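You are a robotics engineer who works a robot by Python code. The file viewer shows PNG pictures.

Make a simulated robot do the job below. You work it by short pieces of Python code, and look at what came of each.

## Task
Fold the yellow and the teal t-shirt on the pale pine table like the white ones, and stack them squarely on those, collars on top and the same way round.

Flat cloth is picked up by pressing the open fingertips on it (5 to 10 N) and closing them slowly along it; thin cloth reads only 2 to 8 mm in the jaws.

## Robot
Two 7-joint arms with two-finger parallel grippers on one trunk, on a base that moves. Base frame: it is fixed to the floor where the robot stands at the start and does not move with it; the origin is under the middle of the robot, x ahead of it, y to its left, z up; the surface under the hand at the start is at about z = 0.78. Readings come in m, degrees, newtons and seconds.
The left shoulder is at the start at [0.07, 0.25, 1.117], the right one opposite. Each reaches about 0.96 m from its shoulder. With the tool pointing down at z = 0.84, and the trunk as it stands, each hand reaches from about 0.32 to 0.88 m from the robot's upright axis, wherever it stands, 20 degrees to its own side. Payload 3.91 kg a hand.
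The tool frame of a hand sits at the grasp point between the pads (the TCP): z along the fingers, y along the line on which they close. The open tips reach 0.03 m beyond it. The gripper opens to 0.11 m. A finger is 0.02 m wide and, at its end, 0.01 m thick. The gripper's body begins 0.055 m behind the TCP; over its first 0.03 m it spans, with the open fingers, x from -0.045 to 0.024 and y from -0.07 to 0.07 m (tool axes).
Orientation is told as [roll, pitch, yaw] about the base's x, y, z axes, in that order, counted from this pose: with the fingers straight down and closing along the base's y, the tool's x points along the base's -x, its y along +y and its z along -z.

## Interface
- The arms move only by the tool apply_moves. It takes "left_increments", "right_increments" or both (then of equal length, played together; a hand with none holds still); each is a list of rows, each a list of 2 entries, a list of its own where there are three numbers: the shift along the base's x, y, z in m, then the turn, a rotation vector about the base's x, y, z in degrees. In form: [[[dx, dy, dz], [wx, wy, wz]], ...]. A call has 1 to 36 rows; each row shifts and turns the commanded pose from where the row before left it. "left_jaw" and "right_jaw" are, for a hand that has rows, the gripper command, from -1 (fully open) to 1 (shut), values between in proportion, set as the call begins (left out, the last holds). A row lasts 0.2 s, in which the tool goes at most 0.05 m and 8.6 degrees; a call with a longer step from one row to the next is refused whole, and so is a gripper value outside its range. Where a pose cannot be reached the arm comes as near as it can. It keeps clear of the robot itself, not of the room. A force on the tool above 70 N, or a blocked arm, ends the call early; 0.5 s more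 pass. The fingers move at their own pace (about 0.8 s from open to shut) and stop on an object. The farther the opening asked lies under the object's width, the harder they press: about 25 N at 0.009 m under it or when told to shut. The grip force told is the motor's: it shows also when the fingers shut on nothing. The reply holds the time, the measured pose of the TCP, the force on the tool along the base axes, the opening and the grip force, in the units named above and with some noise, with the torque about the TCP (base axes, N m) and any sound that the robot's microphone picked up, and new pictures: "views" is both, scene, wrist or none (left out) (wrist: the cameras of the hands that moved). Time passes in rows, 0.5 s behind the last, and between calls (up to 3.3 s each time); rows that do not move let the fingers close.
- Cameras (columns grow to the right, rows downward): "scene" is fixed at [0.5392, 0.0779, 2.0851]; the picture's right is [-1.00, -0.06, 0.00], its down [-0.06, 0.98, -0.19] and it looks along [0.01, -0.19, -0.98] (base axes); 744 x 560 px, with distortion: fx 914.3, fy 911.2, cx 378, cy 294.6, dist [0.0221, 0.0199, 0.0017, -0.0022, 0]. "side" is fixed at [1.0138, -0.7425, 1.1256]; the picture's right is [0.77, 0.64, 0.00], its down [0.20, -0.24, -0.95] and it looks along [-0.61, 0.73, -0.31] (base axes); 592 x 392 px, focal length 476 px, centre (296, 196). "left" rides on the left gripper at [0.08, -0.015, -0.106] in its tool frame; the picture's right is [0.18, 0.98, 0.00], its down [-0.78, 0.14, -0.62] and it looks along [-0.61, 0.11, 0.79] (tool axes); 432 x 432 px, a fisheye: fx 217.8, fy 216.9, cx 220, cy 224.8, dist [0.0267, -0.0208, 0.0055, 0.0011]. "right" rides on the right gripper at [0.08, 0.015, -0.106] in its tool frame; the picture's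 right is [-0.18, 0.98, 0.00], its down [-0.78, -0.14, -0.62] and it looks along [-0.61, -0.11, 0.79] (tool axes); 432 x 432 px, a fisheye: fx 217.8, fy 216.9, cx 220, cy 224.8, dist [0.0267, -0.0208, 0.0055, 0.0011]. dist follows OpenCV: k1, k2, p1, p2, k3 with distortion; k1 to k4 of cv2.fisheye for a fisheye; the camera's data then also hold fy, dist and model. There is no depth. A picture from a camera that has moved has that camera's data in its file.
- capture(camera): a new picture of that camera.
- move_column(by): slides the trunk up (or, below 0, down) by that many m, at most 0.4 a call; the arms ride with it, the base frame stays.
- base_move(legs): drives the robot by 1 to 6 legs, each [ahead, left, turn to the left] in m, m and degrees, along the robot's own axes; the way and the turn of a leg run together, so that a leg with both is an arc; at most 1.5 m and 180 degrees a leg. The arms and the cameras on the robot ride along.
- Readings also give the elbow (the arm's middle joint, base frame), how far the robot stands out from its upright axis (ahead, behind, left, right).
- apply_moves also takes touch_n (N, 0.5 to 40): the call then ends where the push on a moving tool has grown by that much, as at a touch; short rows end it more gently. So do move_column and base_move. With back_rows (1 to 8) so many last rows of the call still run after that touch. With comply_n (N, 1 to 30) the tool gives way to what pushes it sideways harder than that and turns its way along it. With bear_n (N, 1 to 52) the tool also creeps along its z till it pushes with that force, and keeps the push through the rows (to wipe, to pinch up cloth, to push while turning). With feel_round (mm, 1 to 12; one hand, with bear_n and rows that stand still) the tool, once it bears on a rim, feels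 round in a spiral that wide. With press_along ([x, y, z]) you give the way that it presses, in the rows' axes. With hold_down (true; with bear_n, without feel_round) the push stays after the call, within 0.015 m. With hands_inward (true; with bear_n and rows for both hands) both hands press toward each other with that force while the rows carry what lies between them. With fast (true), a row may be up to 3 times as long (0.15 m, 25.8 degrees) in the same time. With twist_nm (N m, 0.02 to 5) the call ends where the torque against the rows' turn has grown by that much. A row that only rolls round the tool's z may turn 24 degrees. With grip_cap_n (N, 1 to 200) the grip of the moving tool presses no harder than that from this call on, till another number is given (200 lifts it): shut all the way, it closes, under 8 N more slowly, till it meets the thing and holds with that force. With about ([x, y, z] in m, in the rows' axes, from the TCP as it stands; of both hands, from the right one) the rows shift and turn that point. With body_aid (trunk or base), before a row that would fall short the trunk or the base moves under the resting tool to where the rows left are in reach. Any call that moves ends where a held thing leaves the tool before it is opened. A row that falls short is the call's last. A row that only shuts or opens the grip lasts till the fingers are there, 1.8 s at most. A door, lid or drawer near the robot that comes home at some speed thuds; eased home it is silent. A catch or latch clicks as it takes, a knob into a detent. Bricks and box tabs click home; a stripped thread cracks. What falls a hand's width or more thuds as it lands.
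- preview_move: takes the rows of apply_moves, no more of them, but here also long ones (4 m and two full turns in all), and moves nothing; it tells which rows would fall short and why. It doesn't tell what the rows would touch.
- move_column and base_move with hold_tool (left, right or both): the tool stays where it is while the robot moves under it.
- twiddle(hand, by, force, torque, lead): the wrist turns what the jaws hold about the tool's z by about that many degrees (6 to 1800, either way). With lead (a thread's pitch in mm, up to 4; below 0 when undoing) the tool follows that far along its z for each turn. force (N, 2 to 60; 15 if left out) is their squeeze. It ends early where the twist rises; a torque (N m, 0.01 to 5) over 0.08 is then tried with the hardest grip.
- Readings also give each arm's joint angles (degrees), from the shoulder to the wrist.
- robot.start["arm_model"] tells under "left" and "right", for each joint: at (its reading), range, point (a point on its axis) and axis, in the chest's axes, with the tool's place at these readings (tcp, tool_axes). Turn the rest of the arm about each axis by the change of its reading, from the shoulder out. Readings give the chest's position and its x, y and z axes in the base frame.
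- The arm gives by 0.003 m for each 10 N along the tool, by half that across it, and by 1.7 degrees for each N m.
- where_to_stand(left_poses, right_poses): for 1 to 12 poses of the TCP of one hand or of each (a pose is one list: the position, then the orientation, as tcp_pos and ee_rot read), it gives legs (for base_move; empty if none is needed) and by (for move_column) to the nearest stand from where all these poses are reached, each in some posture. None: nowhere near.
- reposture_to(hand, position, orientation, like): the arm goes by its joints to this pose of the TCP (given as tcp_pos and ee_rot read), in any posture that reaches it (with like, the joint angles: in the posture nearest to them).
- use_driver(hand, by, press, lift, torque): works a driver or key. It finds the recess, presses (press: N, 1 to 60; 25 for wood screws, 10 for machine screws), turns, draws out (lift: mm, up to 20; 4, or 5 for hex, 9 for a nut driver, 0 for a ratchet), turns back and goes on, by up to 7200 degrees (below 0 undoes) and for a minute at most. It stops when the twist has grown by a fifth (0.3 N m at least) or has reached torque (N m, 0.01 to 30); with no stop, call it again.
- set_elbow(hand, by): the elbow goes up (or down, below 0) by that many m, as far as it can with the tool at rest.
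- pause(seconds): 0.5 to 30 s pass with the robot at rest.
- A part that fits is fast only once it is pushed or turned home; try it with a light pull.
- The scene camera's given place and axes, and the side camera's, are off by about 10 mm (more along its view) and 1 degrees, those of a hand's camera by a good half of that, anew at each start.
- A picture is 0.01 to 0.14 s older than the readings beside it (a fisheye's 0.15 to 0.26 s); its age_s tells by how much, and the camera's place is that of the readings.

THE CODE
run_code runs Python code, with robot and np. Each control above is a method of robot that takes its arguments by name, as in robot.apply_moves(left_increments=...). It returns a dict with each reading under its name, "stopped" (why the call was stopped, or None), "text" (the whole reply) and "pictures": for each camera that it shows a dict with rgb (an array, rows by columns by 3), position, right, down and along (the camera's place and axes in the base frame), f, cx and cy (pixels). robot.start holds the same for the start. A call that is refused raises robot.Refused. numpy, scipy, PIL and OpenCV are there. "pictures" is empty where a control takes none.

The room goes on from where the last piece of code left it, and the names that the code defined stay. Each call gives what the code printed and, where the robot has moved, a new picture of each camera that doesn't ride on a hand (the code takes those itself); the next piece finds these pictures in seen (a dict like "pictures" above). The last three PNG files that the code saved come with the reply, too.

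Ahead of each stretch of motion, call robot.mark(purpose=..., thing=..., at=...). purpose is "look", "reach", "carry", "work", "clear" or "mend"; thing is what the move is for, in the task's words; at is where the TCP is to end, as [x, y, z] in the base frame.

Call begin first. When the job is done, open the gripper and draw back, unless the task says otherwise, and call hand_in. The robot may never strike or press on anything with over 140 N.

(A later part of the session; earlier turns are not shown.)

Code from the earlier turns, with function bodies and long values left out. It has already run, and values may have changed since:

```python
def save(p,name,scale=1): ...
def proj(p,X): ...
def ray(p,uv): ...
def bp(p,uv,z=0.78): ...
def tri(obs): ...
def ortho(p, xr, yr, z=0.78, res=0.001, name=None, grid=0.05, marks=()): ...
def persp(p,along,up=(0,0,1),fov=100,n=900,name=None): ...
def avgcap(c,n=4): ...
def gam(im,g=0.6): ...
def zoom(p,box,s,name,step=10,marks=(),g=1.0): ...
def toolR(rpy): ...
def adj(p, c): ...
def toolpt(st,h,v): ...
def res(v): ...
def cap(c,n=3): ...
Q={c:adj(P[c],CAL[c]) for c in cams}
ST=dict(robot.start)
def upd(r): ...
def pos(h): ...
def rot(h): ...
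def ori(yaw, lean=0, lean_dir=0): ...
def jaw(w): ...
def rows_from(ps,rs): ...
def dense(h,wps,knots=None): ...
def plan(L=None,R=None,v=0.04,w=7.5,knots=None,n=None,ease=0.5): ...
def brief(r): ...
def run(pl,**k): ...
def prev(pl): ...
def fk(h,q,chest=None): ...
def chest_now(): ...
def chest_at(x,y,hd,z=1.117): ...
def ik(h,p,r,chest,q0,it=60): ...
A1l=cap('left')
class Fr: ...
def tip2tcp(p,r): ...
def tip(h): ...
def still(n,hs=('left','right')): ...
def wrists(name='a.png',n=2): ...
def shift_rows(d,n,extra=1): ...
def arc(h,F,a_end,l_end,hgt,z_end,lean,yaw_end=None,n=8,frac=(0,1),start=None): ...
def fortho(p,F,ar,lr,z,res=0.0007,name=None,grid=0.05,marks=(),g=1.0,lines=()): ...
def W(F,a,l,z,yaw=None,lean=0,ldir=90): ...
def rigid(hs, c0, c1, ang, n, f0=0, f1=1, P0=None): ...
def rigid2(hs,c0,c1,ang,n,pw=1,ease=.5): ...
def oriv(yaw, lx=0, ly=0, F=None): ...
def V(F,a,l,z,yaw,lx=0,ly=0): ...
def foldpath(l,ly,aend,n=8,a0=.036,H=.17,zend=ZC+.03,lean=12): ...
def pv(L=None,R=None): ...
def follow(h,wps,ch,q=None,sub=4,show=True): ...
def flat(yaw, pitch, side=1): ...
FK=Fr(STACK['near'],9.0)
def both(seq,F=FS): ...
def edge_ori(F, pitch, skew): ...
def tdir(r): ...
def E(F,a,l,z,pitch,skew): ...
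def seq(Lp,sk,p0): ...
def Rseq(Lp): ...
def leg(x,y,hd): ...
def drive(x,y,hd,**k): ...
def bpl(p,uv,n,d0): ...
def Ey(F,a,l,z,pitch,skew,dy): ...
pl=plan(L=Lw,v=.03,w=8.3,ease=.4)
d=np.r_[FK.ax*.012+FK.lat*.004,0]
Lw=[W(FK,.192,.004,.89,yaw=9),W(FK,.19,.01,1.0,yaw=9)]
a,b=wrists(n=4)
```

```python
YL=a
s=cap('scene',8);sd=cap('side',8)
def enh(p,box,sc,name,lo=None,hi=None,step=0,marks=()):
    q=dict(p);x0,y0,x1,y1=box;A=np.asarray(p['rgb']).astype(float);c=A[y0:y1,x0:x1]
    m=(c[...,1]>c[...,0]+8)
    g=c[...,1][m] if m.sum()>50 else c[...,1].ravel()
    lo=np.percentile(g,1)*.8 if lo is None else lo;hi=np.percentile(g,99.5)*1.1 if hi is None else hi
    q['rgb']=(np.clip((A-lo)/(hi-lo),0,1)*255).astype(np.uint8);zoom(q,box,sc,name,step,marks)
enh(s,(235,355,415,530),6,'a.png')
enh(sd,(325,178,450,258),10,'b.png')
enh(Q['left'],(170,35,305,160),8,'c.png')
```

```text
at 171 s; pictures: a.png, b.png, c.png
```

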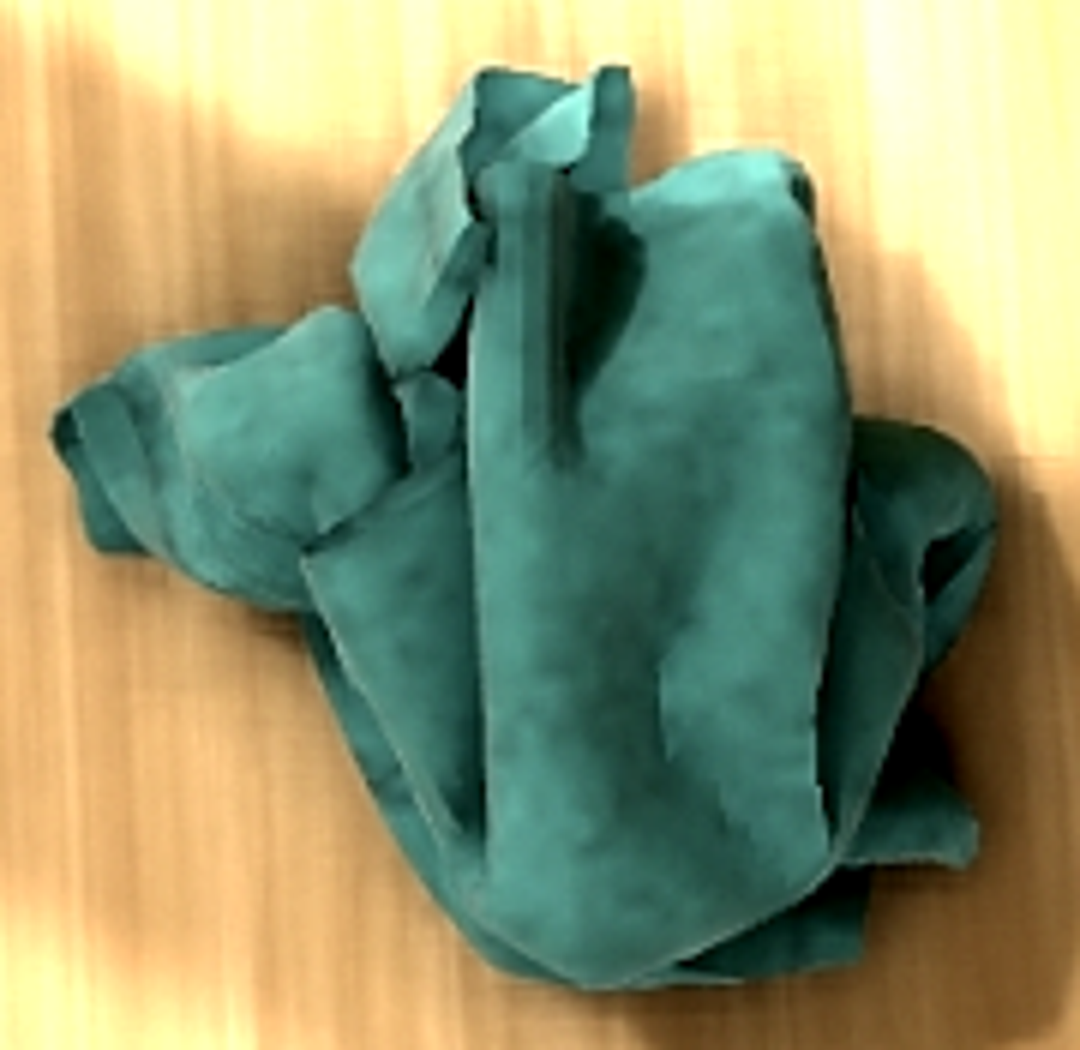

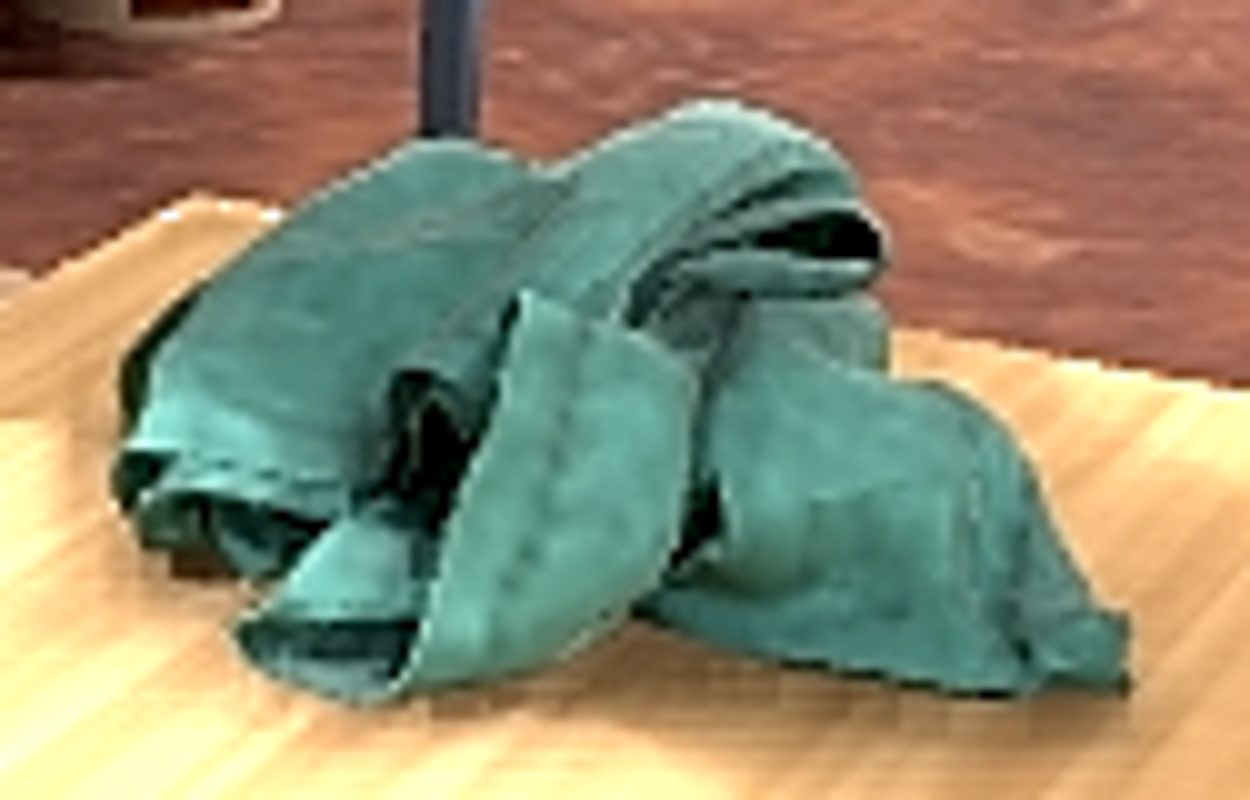

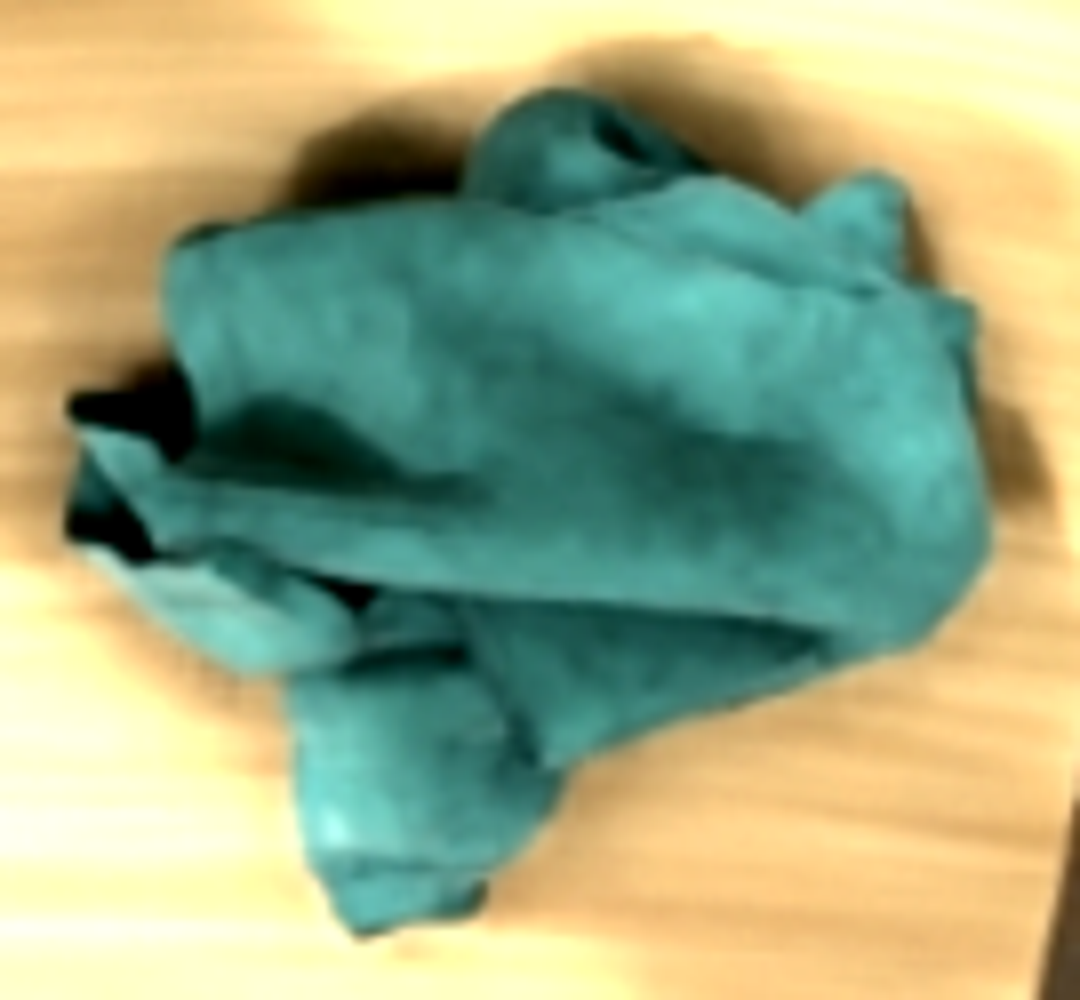

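```python
zoom(Q['left'],(270,0,432,300),4,'a.png',20,g=.6)
save(A1l,'b.png',2)
for uv in [(361,111),(352,150),(335,205),(345,145)]: print(uv,bp(Q['left'],uv,0).round(2))
print('side: jamb foot?',bp(Q['side'],(465,215),0).round(2),'sack',bp(Q['side'],(268,236),0).round(2),'blue leg',bp(Q['side'],(310,217),0).round(2))
ortho(Q['left'],(-.6,1.4),(-.2,1.4),z=0,res=.002,name='c.png',grid=.1)
```

```text
(361, 111) [0.5  0.85 0.  ]
(352, 150) [0.76 0.89 0.  ]
(335, 205) [1.18 0.95 0.  ]
(345, 145) [0.74 0.82 0.  ]
side: jamb foot? [-0.06  2.44  0.  ] sack [-0.85  1.27  0.  ] blue leg [-0.87  1.71  0.  ]
at 171 s; pictures: a.png, b.png, c.png
```

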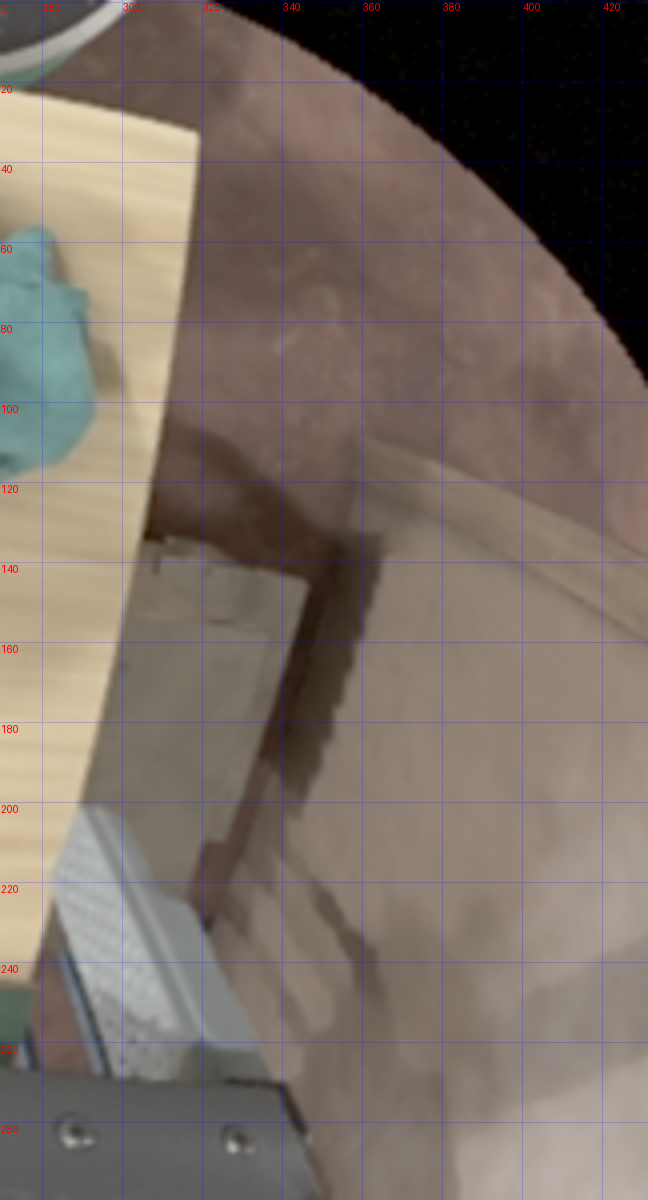

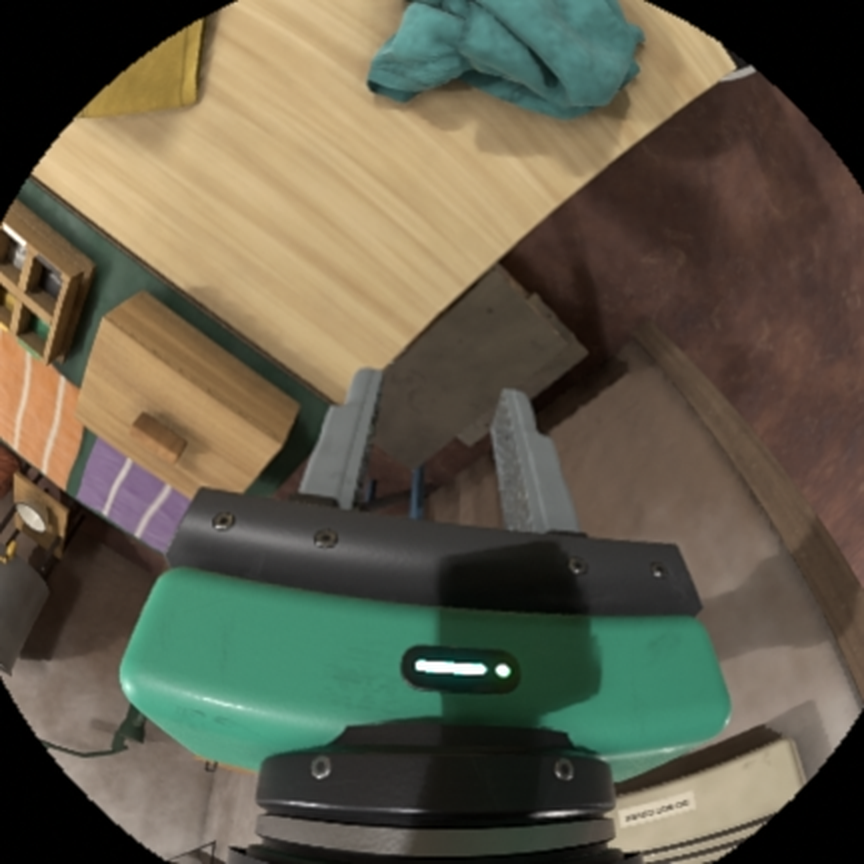

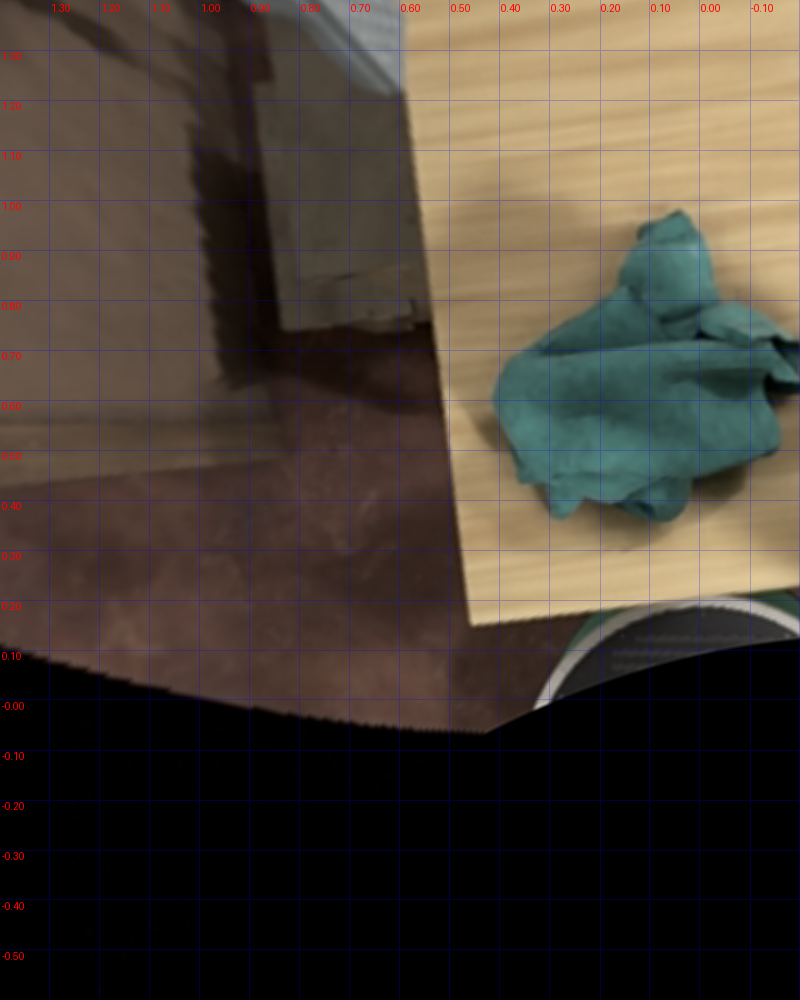

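```python
robot.mark(purpose='reach',thing='teal t-shirt',at=[0.55,-0.10,0.96])
r=drive(.10,-.14,0)
Lw=[(np.array([.70,.03,.97]),ori(10))];Rw=[(np.array([.55,-.14,.95]),ori(15))]
pl=plan(L=Lw,R=Rw,v=.045,ease=.7);r=prev(pl)
if 'every row' in r['text']:
    r=run(pl,left_jaw=-1,right_jaw=-1)
a,b=wrists(n=5)
```

```text
t=173.0 stopped=None
 left p=[0.8164, -0.1897, 1.03] r=[-0.1, 0.1, 36.8] F=[0.1, 0.1, 0.6] w=0.0944 g=0.0 elb=[0.5621, 0.082, 1.1738]
 right p=[0.5118, -0.4188, 1.0305] r=[2.8, -29.9, 27.4] F=[0.1, 0.3, 0.7] w=0.11 g=0.1 elb=[0.241, -0.7829, 1.141]
[0.0965, -0.1411, 0.2] [0.1022, -0.1428, 1.1166]
10 rows: every row is in reach
t=176.1 stopped=None
 left p=[0.6991, 0.0315, 0.9698] r=[0.1, 0.0, 9.9] F=[0.4, -0.3, 0.1] w=0.11 g=0.0 elb=[0.4929, 0.341, 1.1319]
 right p=[0.5508, -0.1387, 0.9505] r=[-0.3, 0.0, 15.1] F=[0.0, 0.3, 0.2] w=0.11 g=0.0 elb=[0.5451, -0.5059, 1.1931]
 | left joints allow a turn about the tool's z of: [240.0, -100.0] / right joints allow a turn about the tool's z of: [310.0, -70.0]
at 176 s; pictures: scene, side, a.png
```

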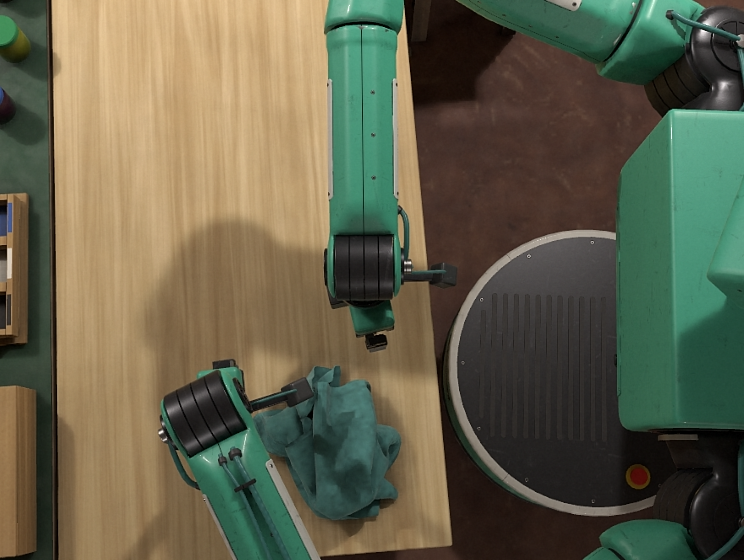

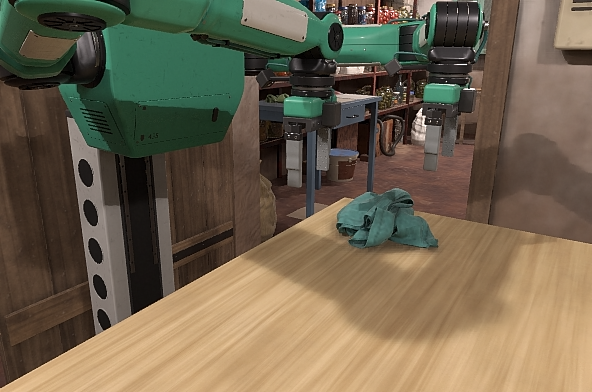

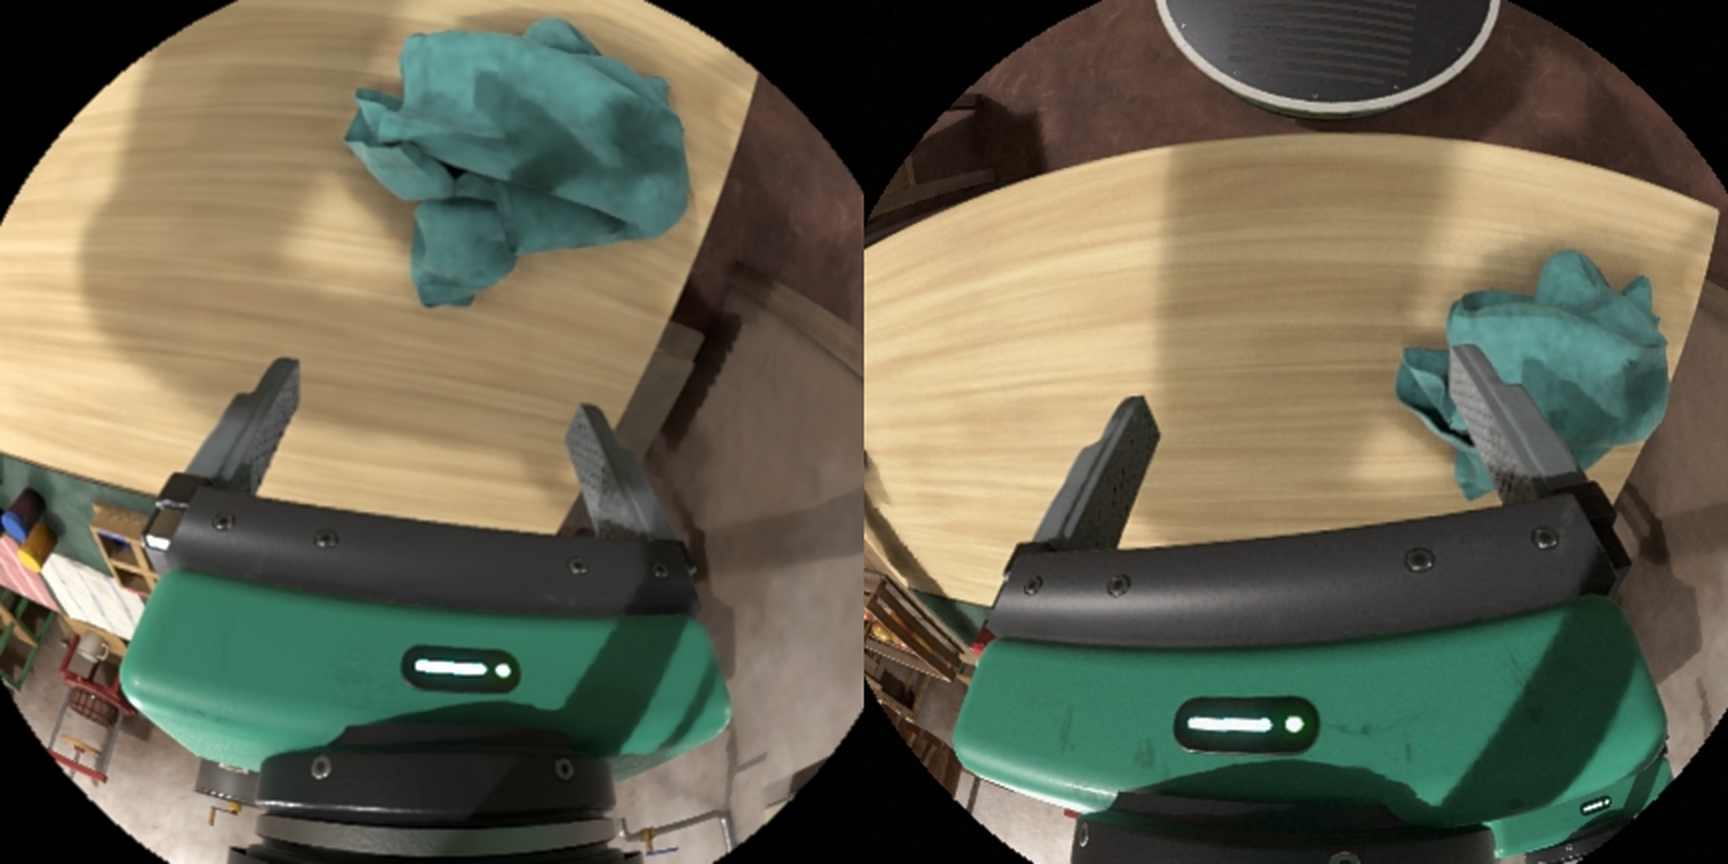

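```python
enh(a,(165,0,355,160),6,'a.png',step=10)
enh(b,(255,115,410,260),7,'b.png',step=10)
s=cap('scene',6);sd=cap('side',6)
enh(sd,(325,178,450,258),10,'c.png',step=10)
for n,obs in [('upright tip',[(sd,(377,206.5)),(s,(313,391))]),('near-left loop',[(sd,(337,223)),(s,(368,382))]),('low loop',[(sd,(348.5,241)),(s,(338,366))]),('far tip',[(sd,(437,243)),(s,(243.5,426))])]:
    X,e=tri(obs);print(n,X.round(3),np.round(e,1),'L',proj(a,X).round(0),'R',proj(b,X).round(0))
```

```text
upright tip [ 0.615 -0.023  0.851] [0.4 0.5] L [196.  70.] R [307. 220.]
near-left loop [ 0.542 -0.043  0.807] [0.1 0.2] L [205.  14.] R [298. 150.]
low loop [ 0.585 -0.066  0.79 ] [0.5 0.6] L [177.  43.] R [270. 173.]
far tip [0.713 0.025 0.791] [0.6 0.8] L [212. 151.] R [303. 246.]
at 176 s; pictures: a.png, b.png, c.png
```

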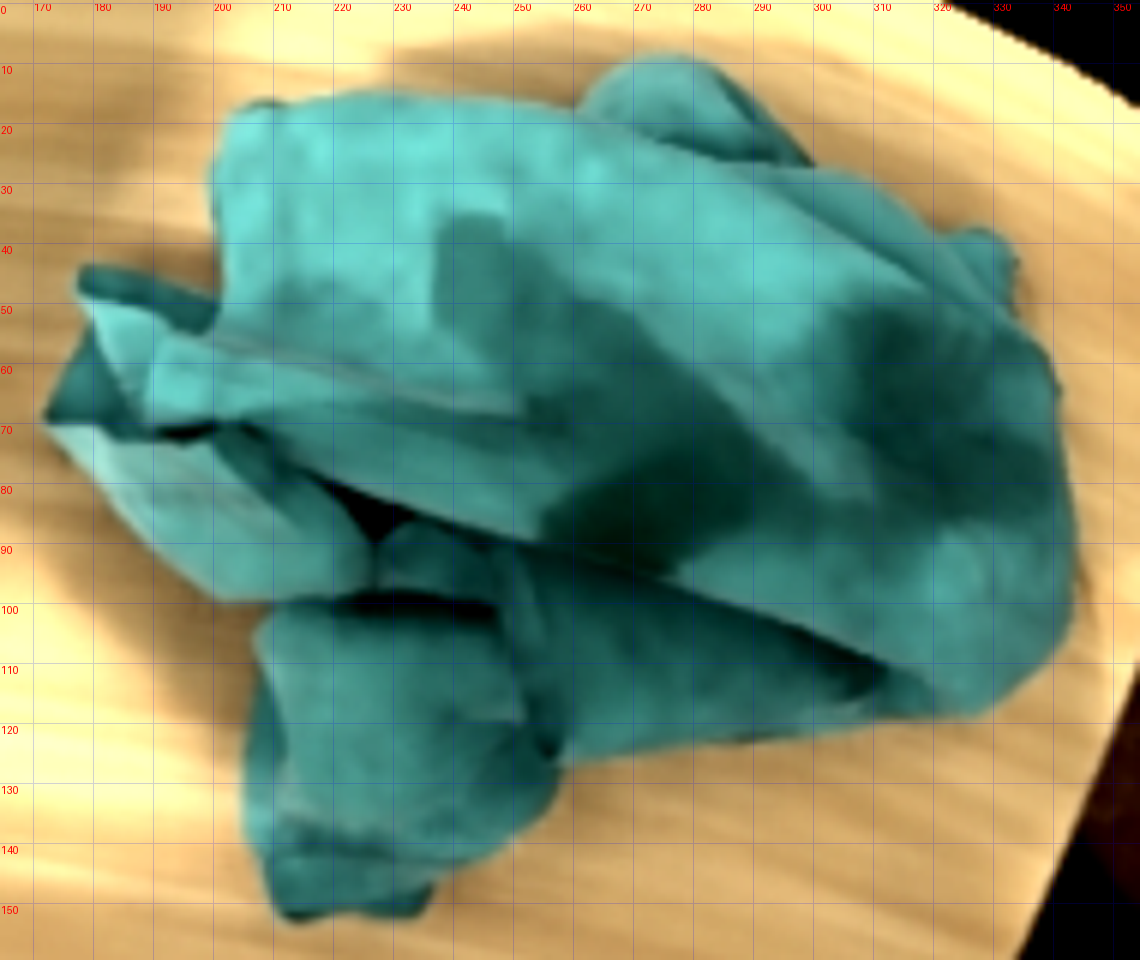

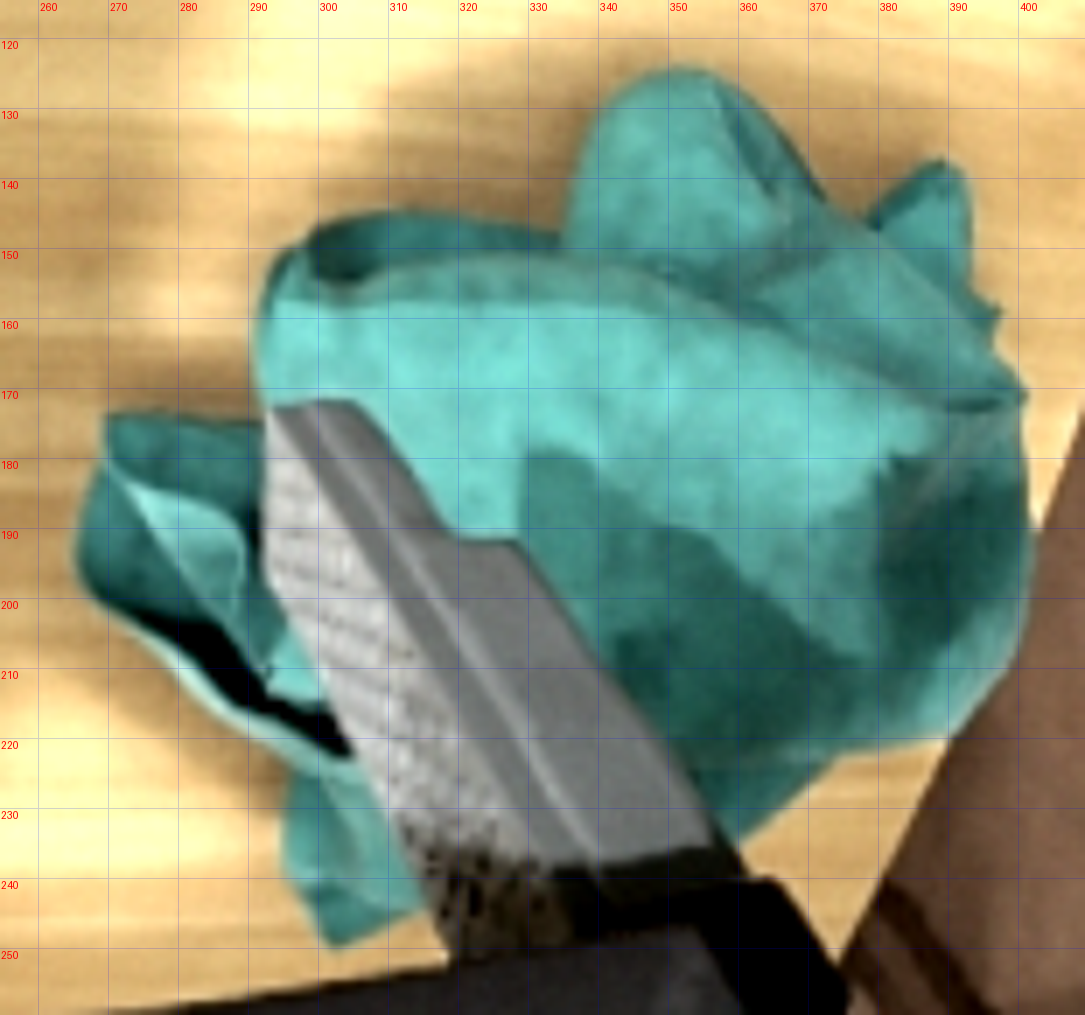

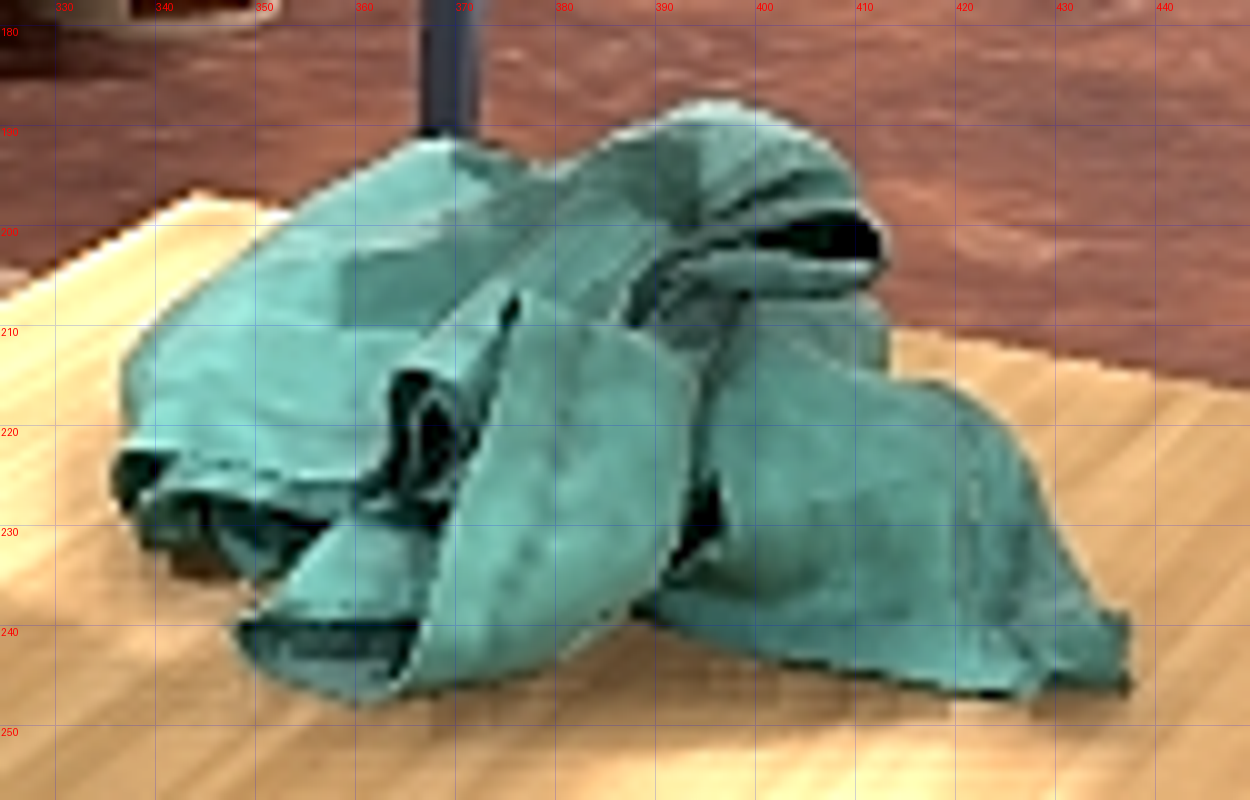

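```python
Lw=[(np.array([.72,.09,1.0]),ori(-10)),(np.array([.73,.13,1.02]),ori(-40)),(np.array([.73,.13,1.02]),ori(-40))]
Rw=[(np.array([.575,-.10,.93]),ori(-45)),(np.array([.594,-.066,.895]),ori(-85)),(np.array([.596,-.061,.86]),ori(-90))]
pl=plan(L=Lw,R=Rw,knots=[0,7,12.5,15],v=.04,w=8.4,ease=.2);r=prev(pl)
robot.mark(purpose='reach',thing='teal t-shirt',at=[.596,-.061,.815])
r=run(pl,right_jaw=jaw(.046))
a,b=wrists(n=4)
enh(b,(110,40,330,260),5,'b.png',step=0,marks=[proj(b,toolpt(ST,'right',(x,y,.03+.044))) for x in(-.01,.01) for y in(-.023,.023)])
```

```text
17 rows: every row is in reach
t=180.4 stopped=None
 left p=[0.7305, 0.1292, 1.02] r=[-0.2, 0.1, -40.0] F=[0.1, -0.2, -0.1] w=0.11 g=0.1 elb=[0.4622, 0.3789, 1.1471]
 right p=[0.5954, -0.0613, 0.8598] r=[0.1, -0.3, -90.1] F=[0.0, 0.2, 0.6] w=0.0456 g=0.0 elb=[0.567, -0.4151, 1.1621]
 | left joints allow a turn about the tool's z of: [170.0, -160.0] / right joints allow a turn about the tool's z of: [200.0, -170.0]
at 180 s; pictures: scene, side, a.png, b.png
```

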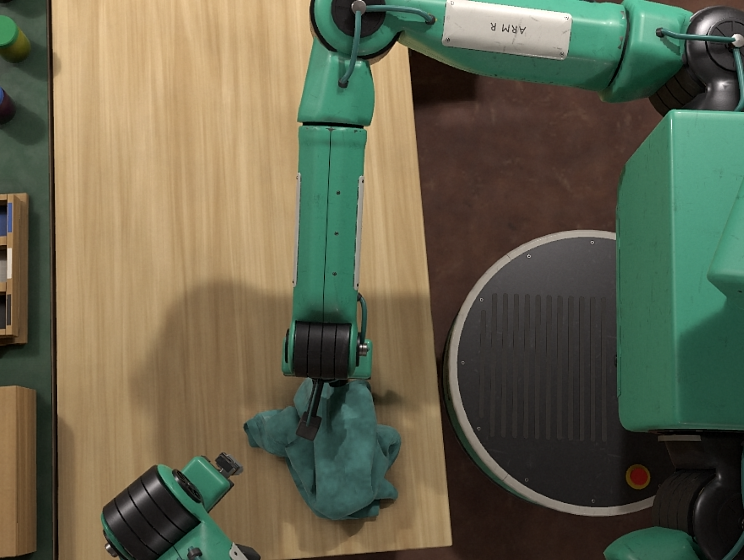

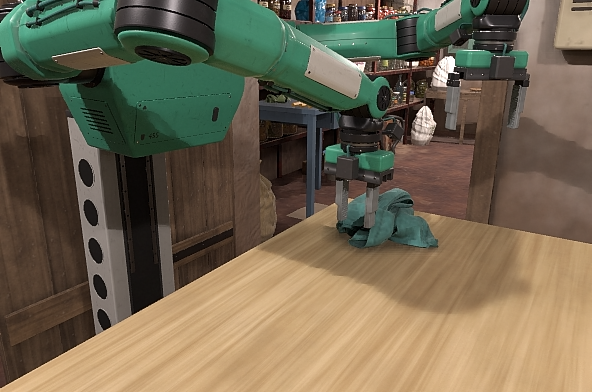

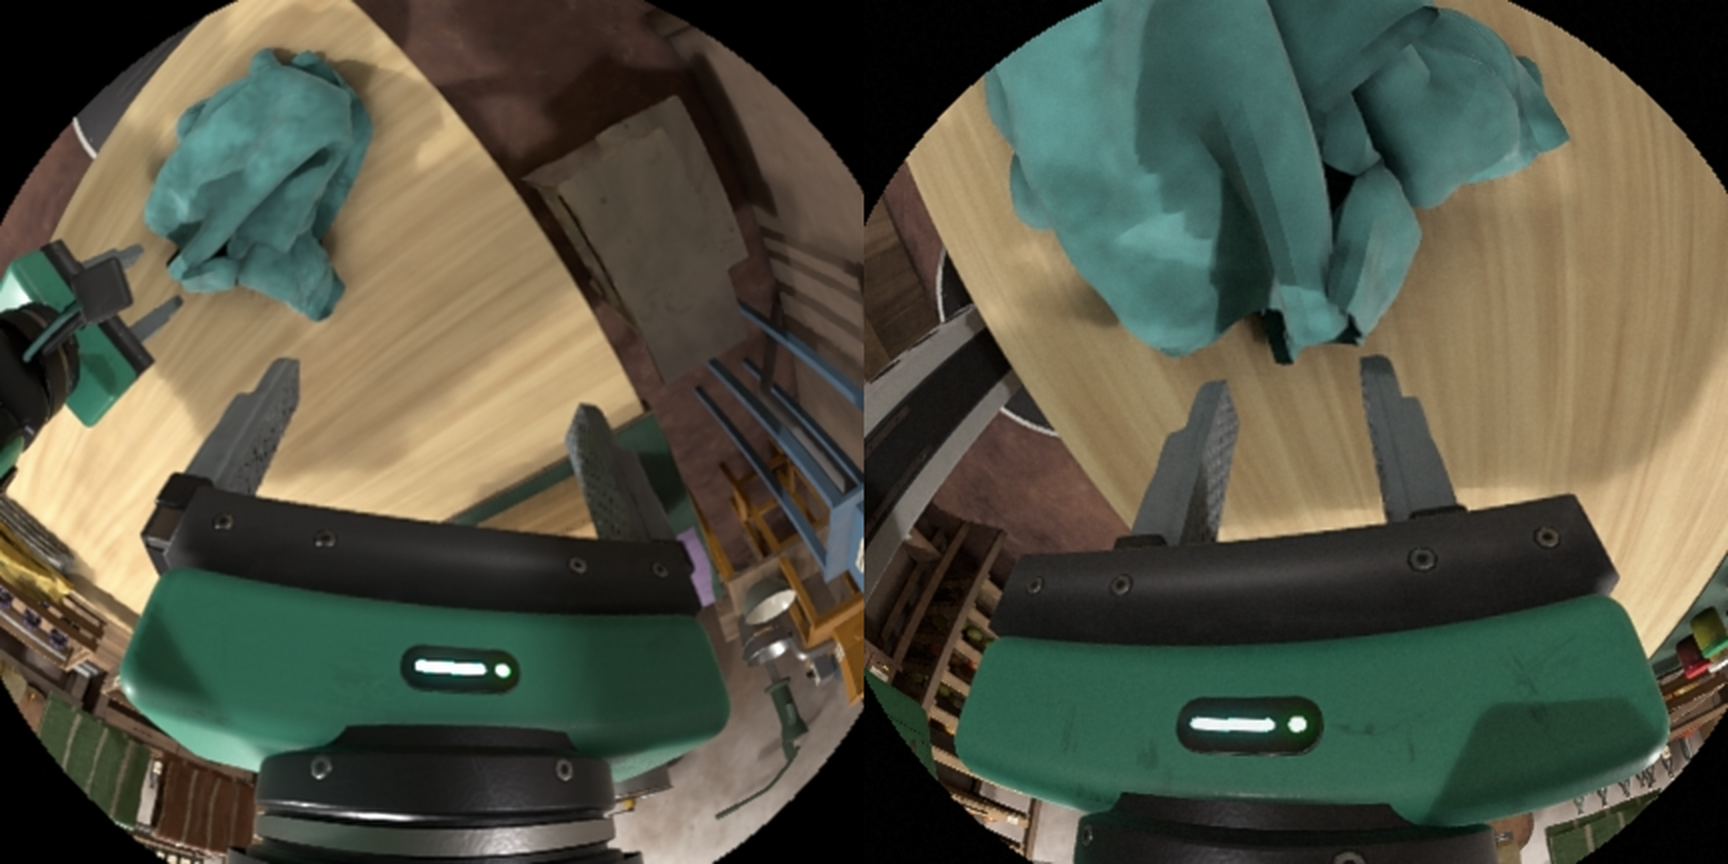

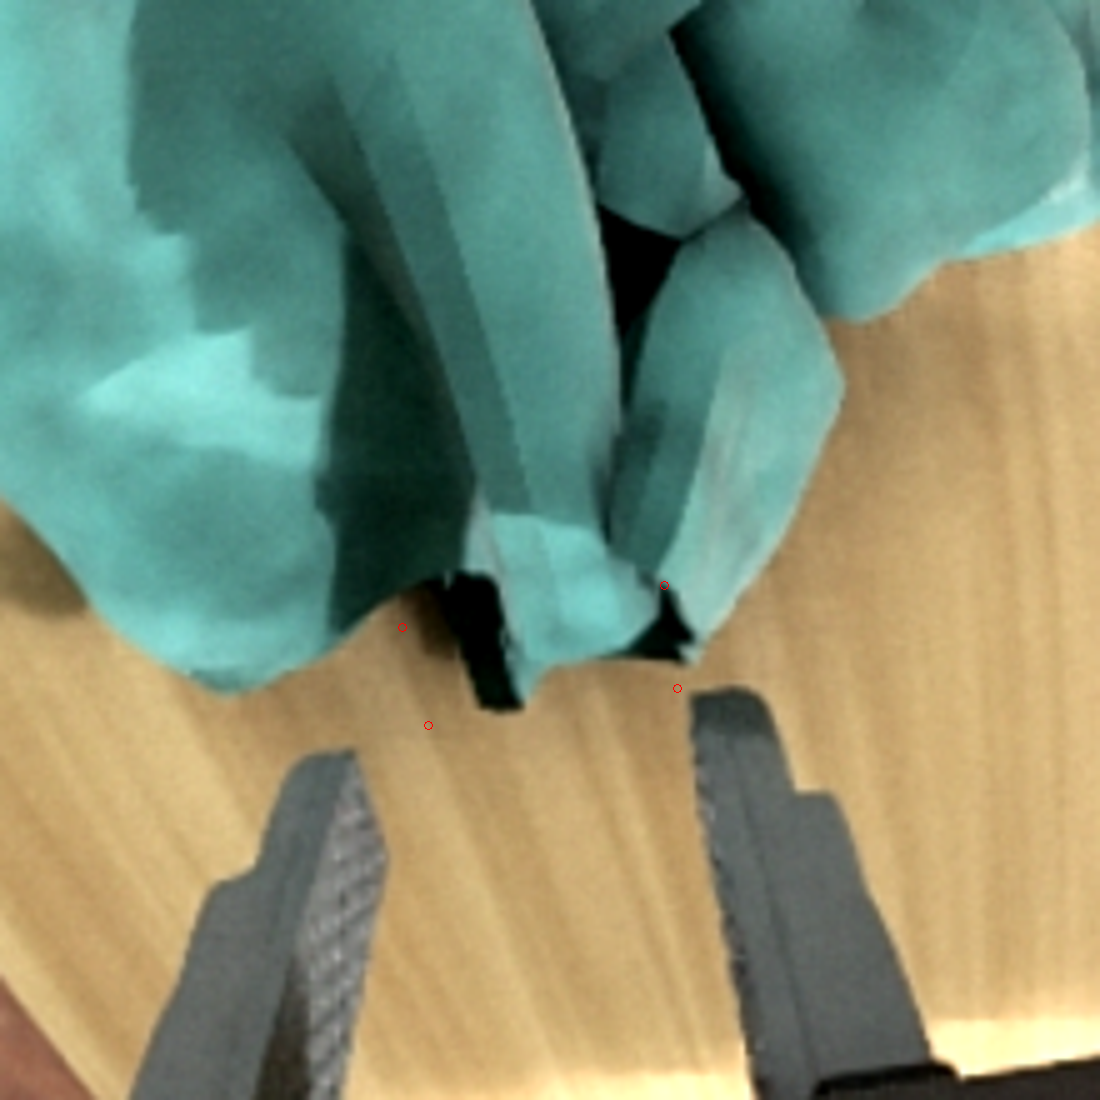

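```python
r=run(plan(R=[(np.array([.599,-.057,.818]),ori(-90))],v=.015,ease=.8))
robot.mark(purpose='work',thing='teal t-shirt',at=[.599,-.057,.815])
r=run(still(3,['right']),bear_n=5)
r=run(still(6,['right']),bear_n=5,right_jaw=1,grip_cap_n=25)
if r['right_grip_width']>.002:
    Rw=[(np.array([.60,-.07,.90]),ori(-90)),(np.array([.62,-.10,1.05]),ori(-90))]
    robot.mark(purpose='carry',thing='teal t-shirt',at=Rw[-1][0].tolist())
    r=run(plan(R=Rw,v=.035,ease=.6))
a,b=wrists(n=3)
```

```text
t=181.6 stopped=None
 left p=[0.7306, 0.1292, 1.02] r=[-0.2, 0.1, -40.0] F=[0.3, -0.2, 0.0] w=0.11 g=0.1 elb=[0.4622, 0.3789, 1.1471]
 right p=[0.5991, -0.0573, 0.8182] r=[0.0, 0.1, -90.1] F=[-0.1, 0.1, 0.8] w=0.0456 g=0.1 elb=[0.569, -0.4068, 1.1351]
 | right joints allow a turn about the tool's z of: [170.0, -170.0]
t=182.7 stopped=None
 left p=[0.7303, 0.1292, 1.0202] r=[-0.2, 0.1, -40.0] F=[0.0, 0.0, 0.1] w=0.11 g=0.0 elb=[0.4622, 0.3789, 1.1471]
 right p=[0.5989, -0.0577, 0.8163] r=[0.1, 0.2, -90.1] F=[-0.1, 0.3, 5.8] w=0.0456 g=0.2 elb=[0.569, -0.4069, 1.1339]
 | right joints allow a turn about the tool's z of: [170.0, -170.0]
t=188.9 stopped=None
 left p=[0.7305, 0.1292, 1.02] r=[-0.2, 0.1, -40.0] F=[-0.3, -0.1, 0.1] w=0.11 g=0.1 elb=[0.4622, 0.3789, 1.1471]
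 right p=[0.5992, -0.0573, 0.8164] r=[0.0, 0.3, -89.8] F=[0.0, 0.5, 5.8] w=0.0039 g=8.0 elb=[0.569, -0.4069, 1.1339]
 | right joints allow a turn about the tool's z of: [170.0, -170.0]
t=191.8 stopped=None
 left p=[0.7305, 0.1292, 1.02] r=[-0.2, 0.1, -40.0] F=[-0.3, 0.1, 0.2] w=0.11 g=0.1 elb=[0.4622, 0.3789, 1.1471]
 right p=[0.6198, -0.0997, 1.0484] r=[0.1, -0.2, -90.1] F=[-0.1, 0.5, 0.1] w=0.0035 g=8.3 elb=[0.5399, -0.463, 1.252]
 | right joints allow a turn about the tool's z of: [220.0, -160.0]
at 192 s; pictures: scene, side, a.png
```

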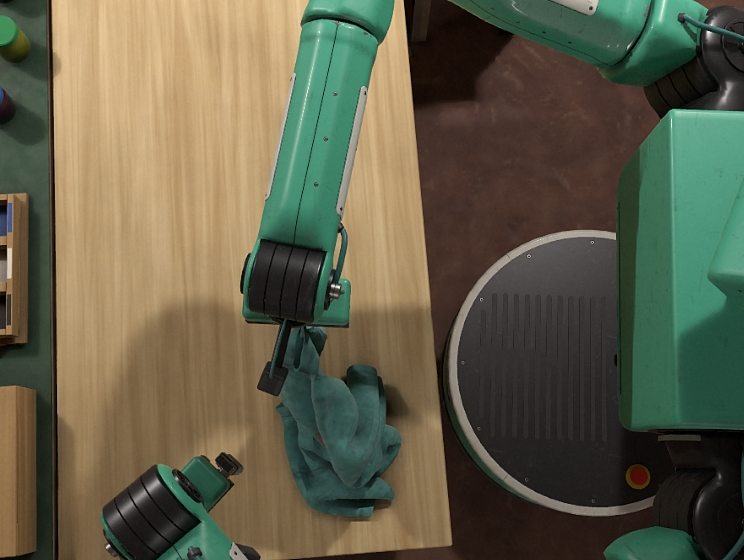

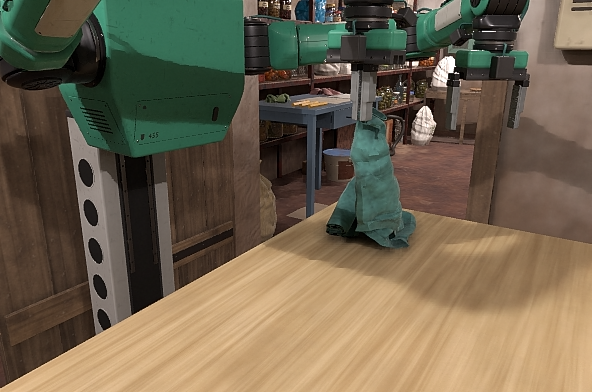

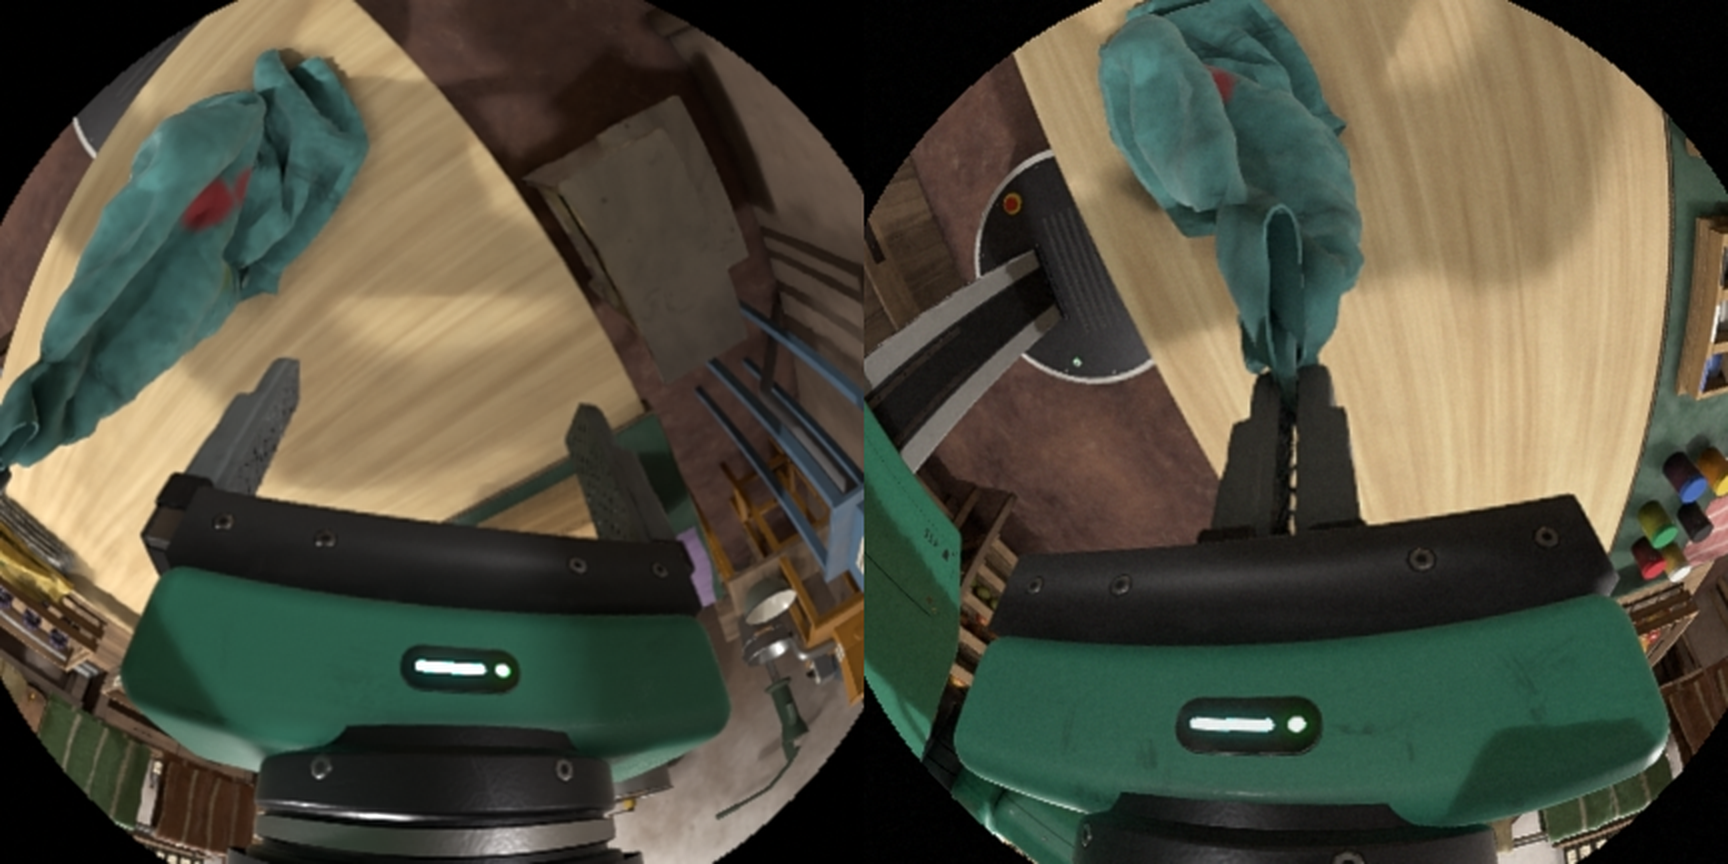

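```python
robot.mark(purpose='carry',thing='teal t-shirt',at=[.62,-.10,1.38])
r=upd(robot.move_column(by=0.33,hold_tool='left'));brief(r);print(r['chest position'])
a,b=wrists(n=3)
sd=cap('side',4);enh(sd,(280,0,460,280),4,'b.png',step=0)
```

```text
t=197.4 stopped=None
 left p=[0.7303, 0.1292, 1.0194] r=[-0.2, 0.2, -39.8] F=[0.2, 0.0, 0.1] w=0.11 g=0.1 elb=[0.462, 0.3569, 1.336]
 right p=[0.6204, -0.0998, 1.377] r=[0.1, -0.2, -90.1] F=[0.0, 0.4, -0.2] w=0.0035 g=7.8 elb=[0.5387, -0.463, 1.584]
[0.1043, -0.139, 1.447]
at 198 s; pictures: scene, side, a.png, b.png
```

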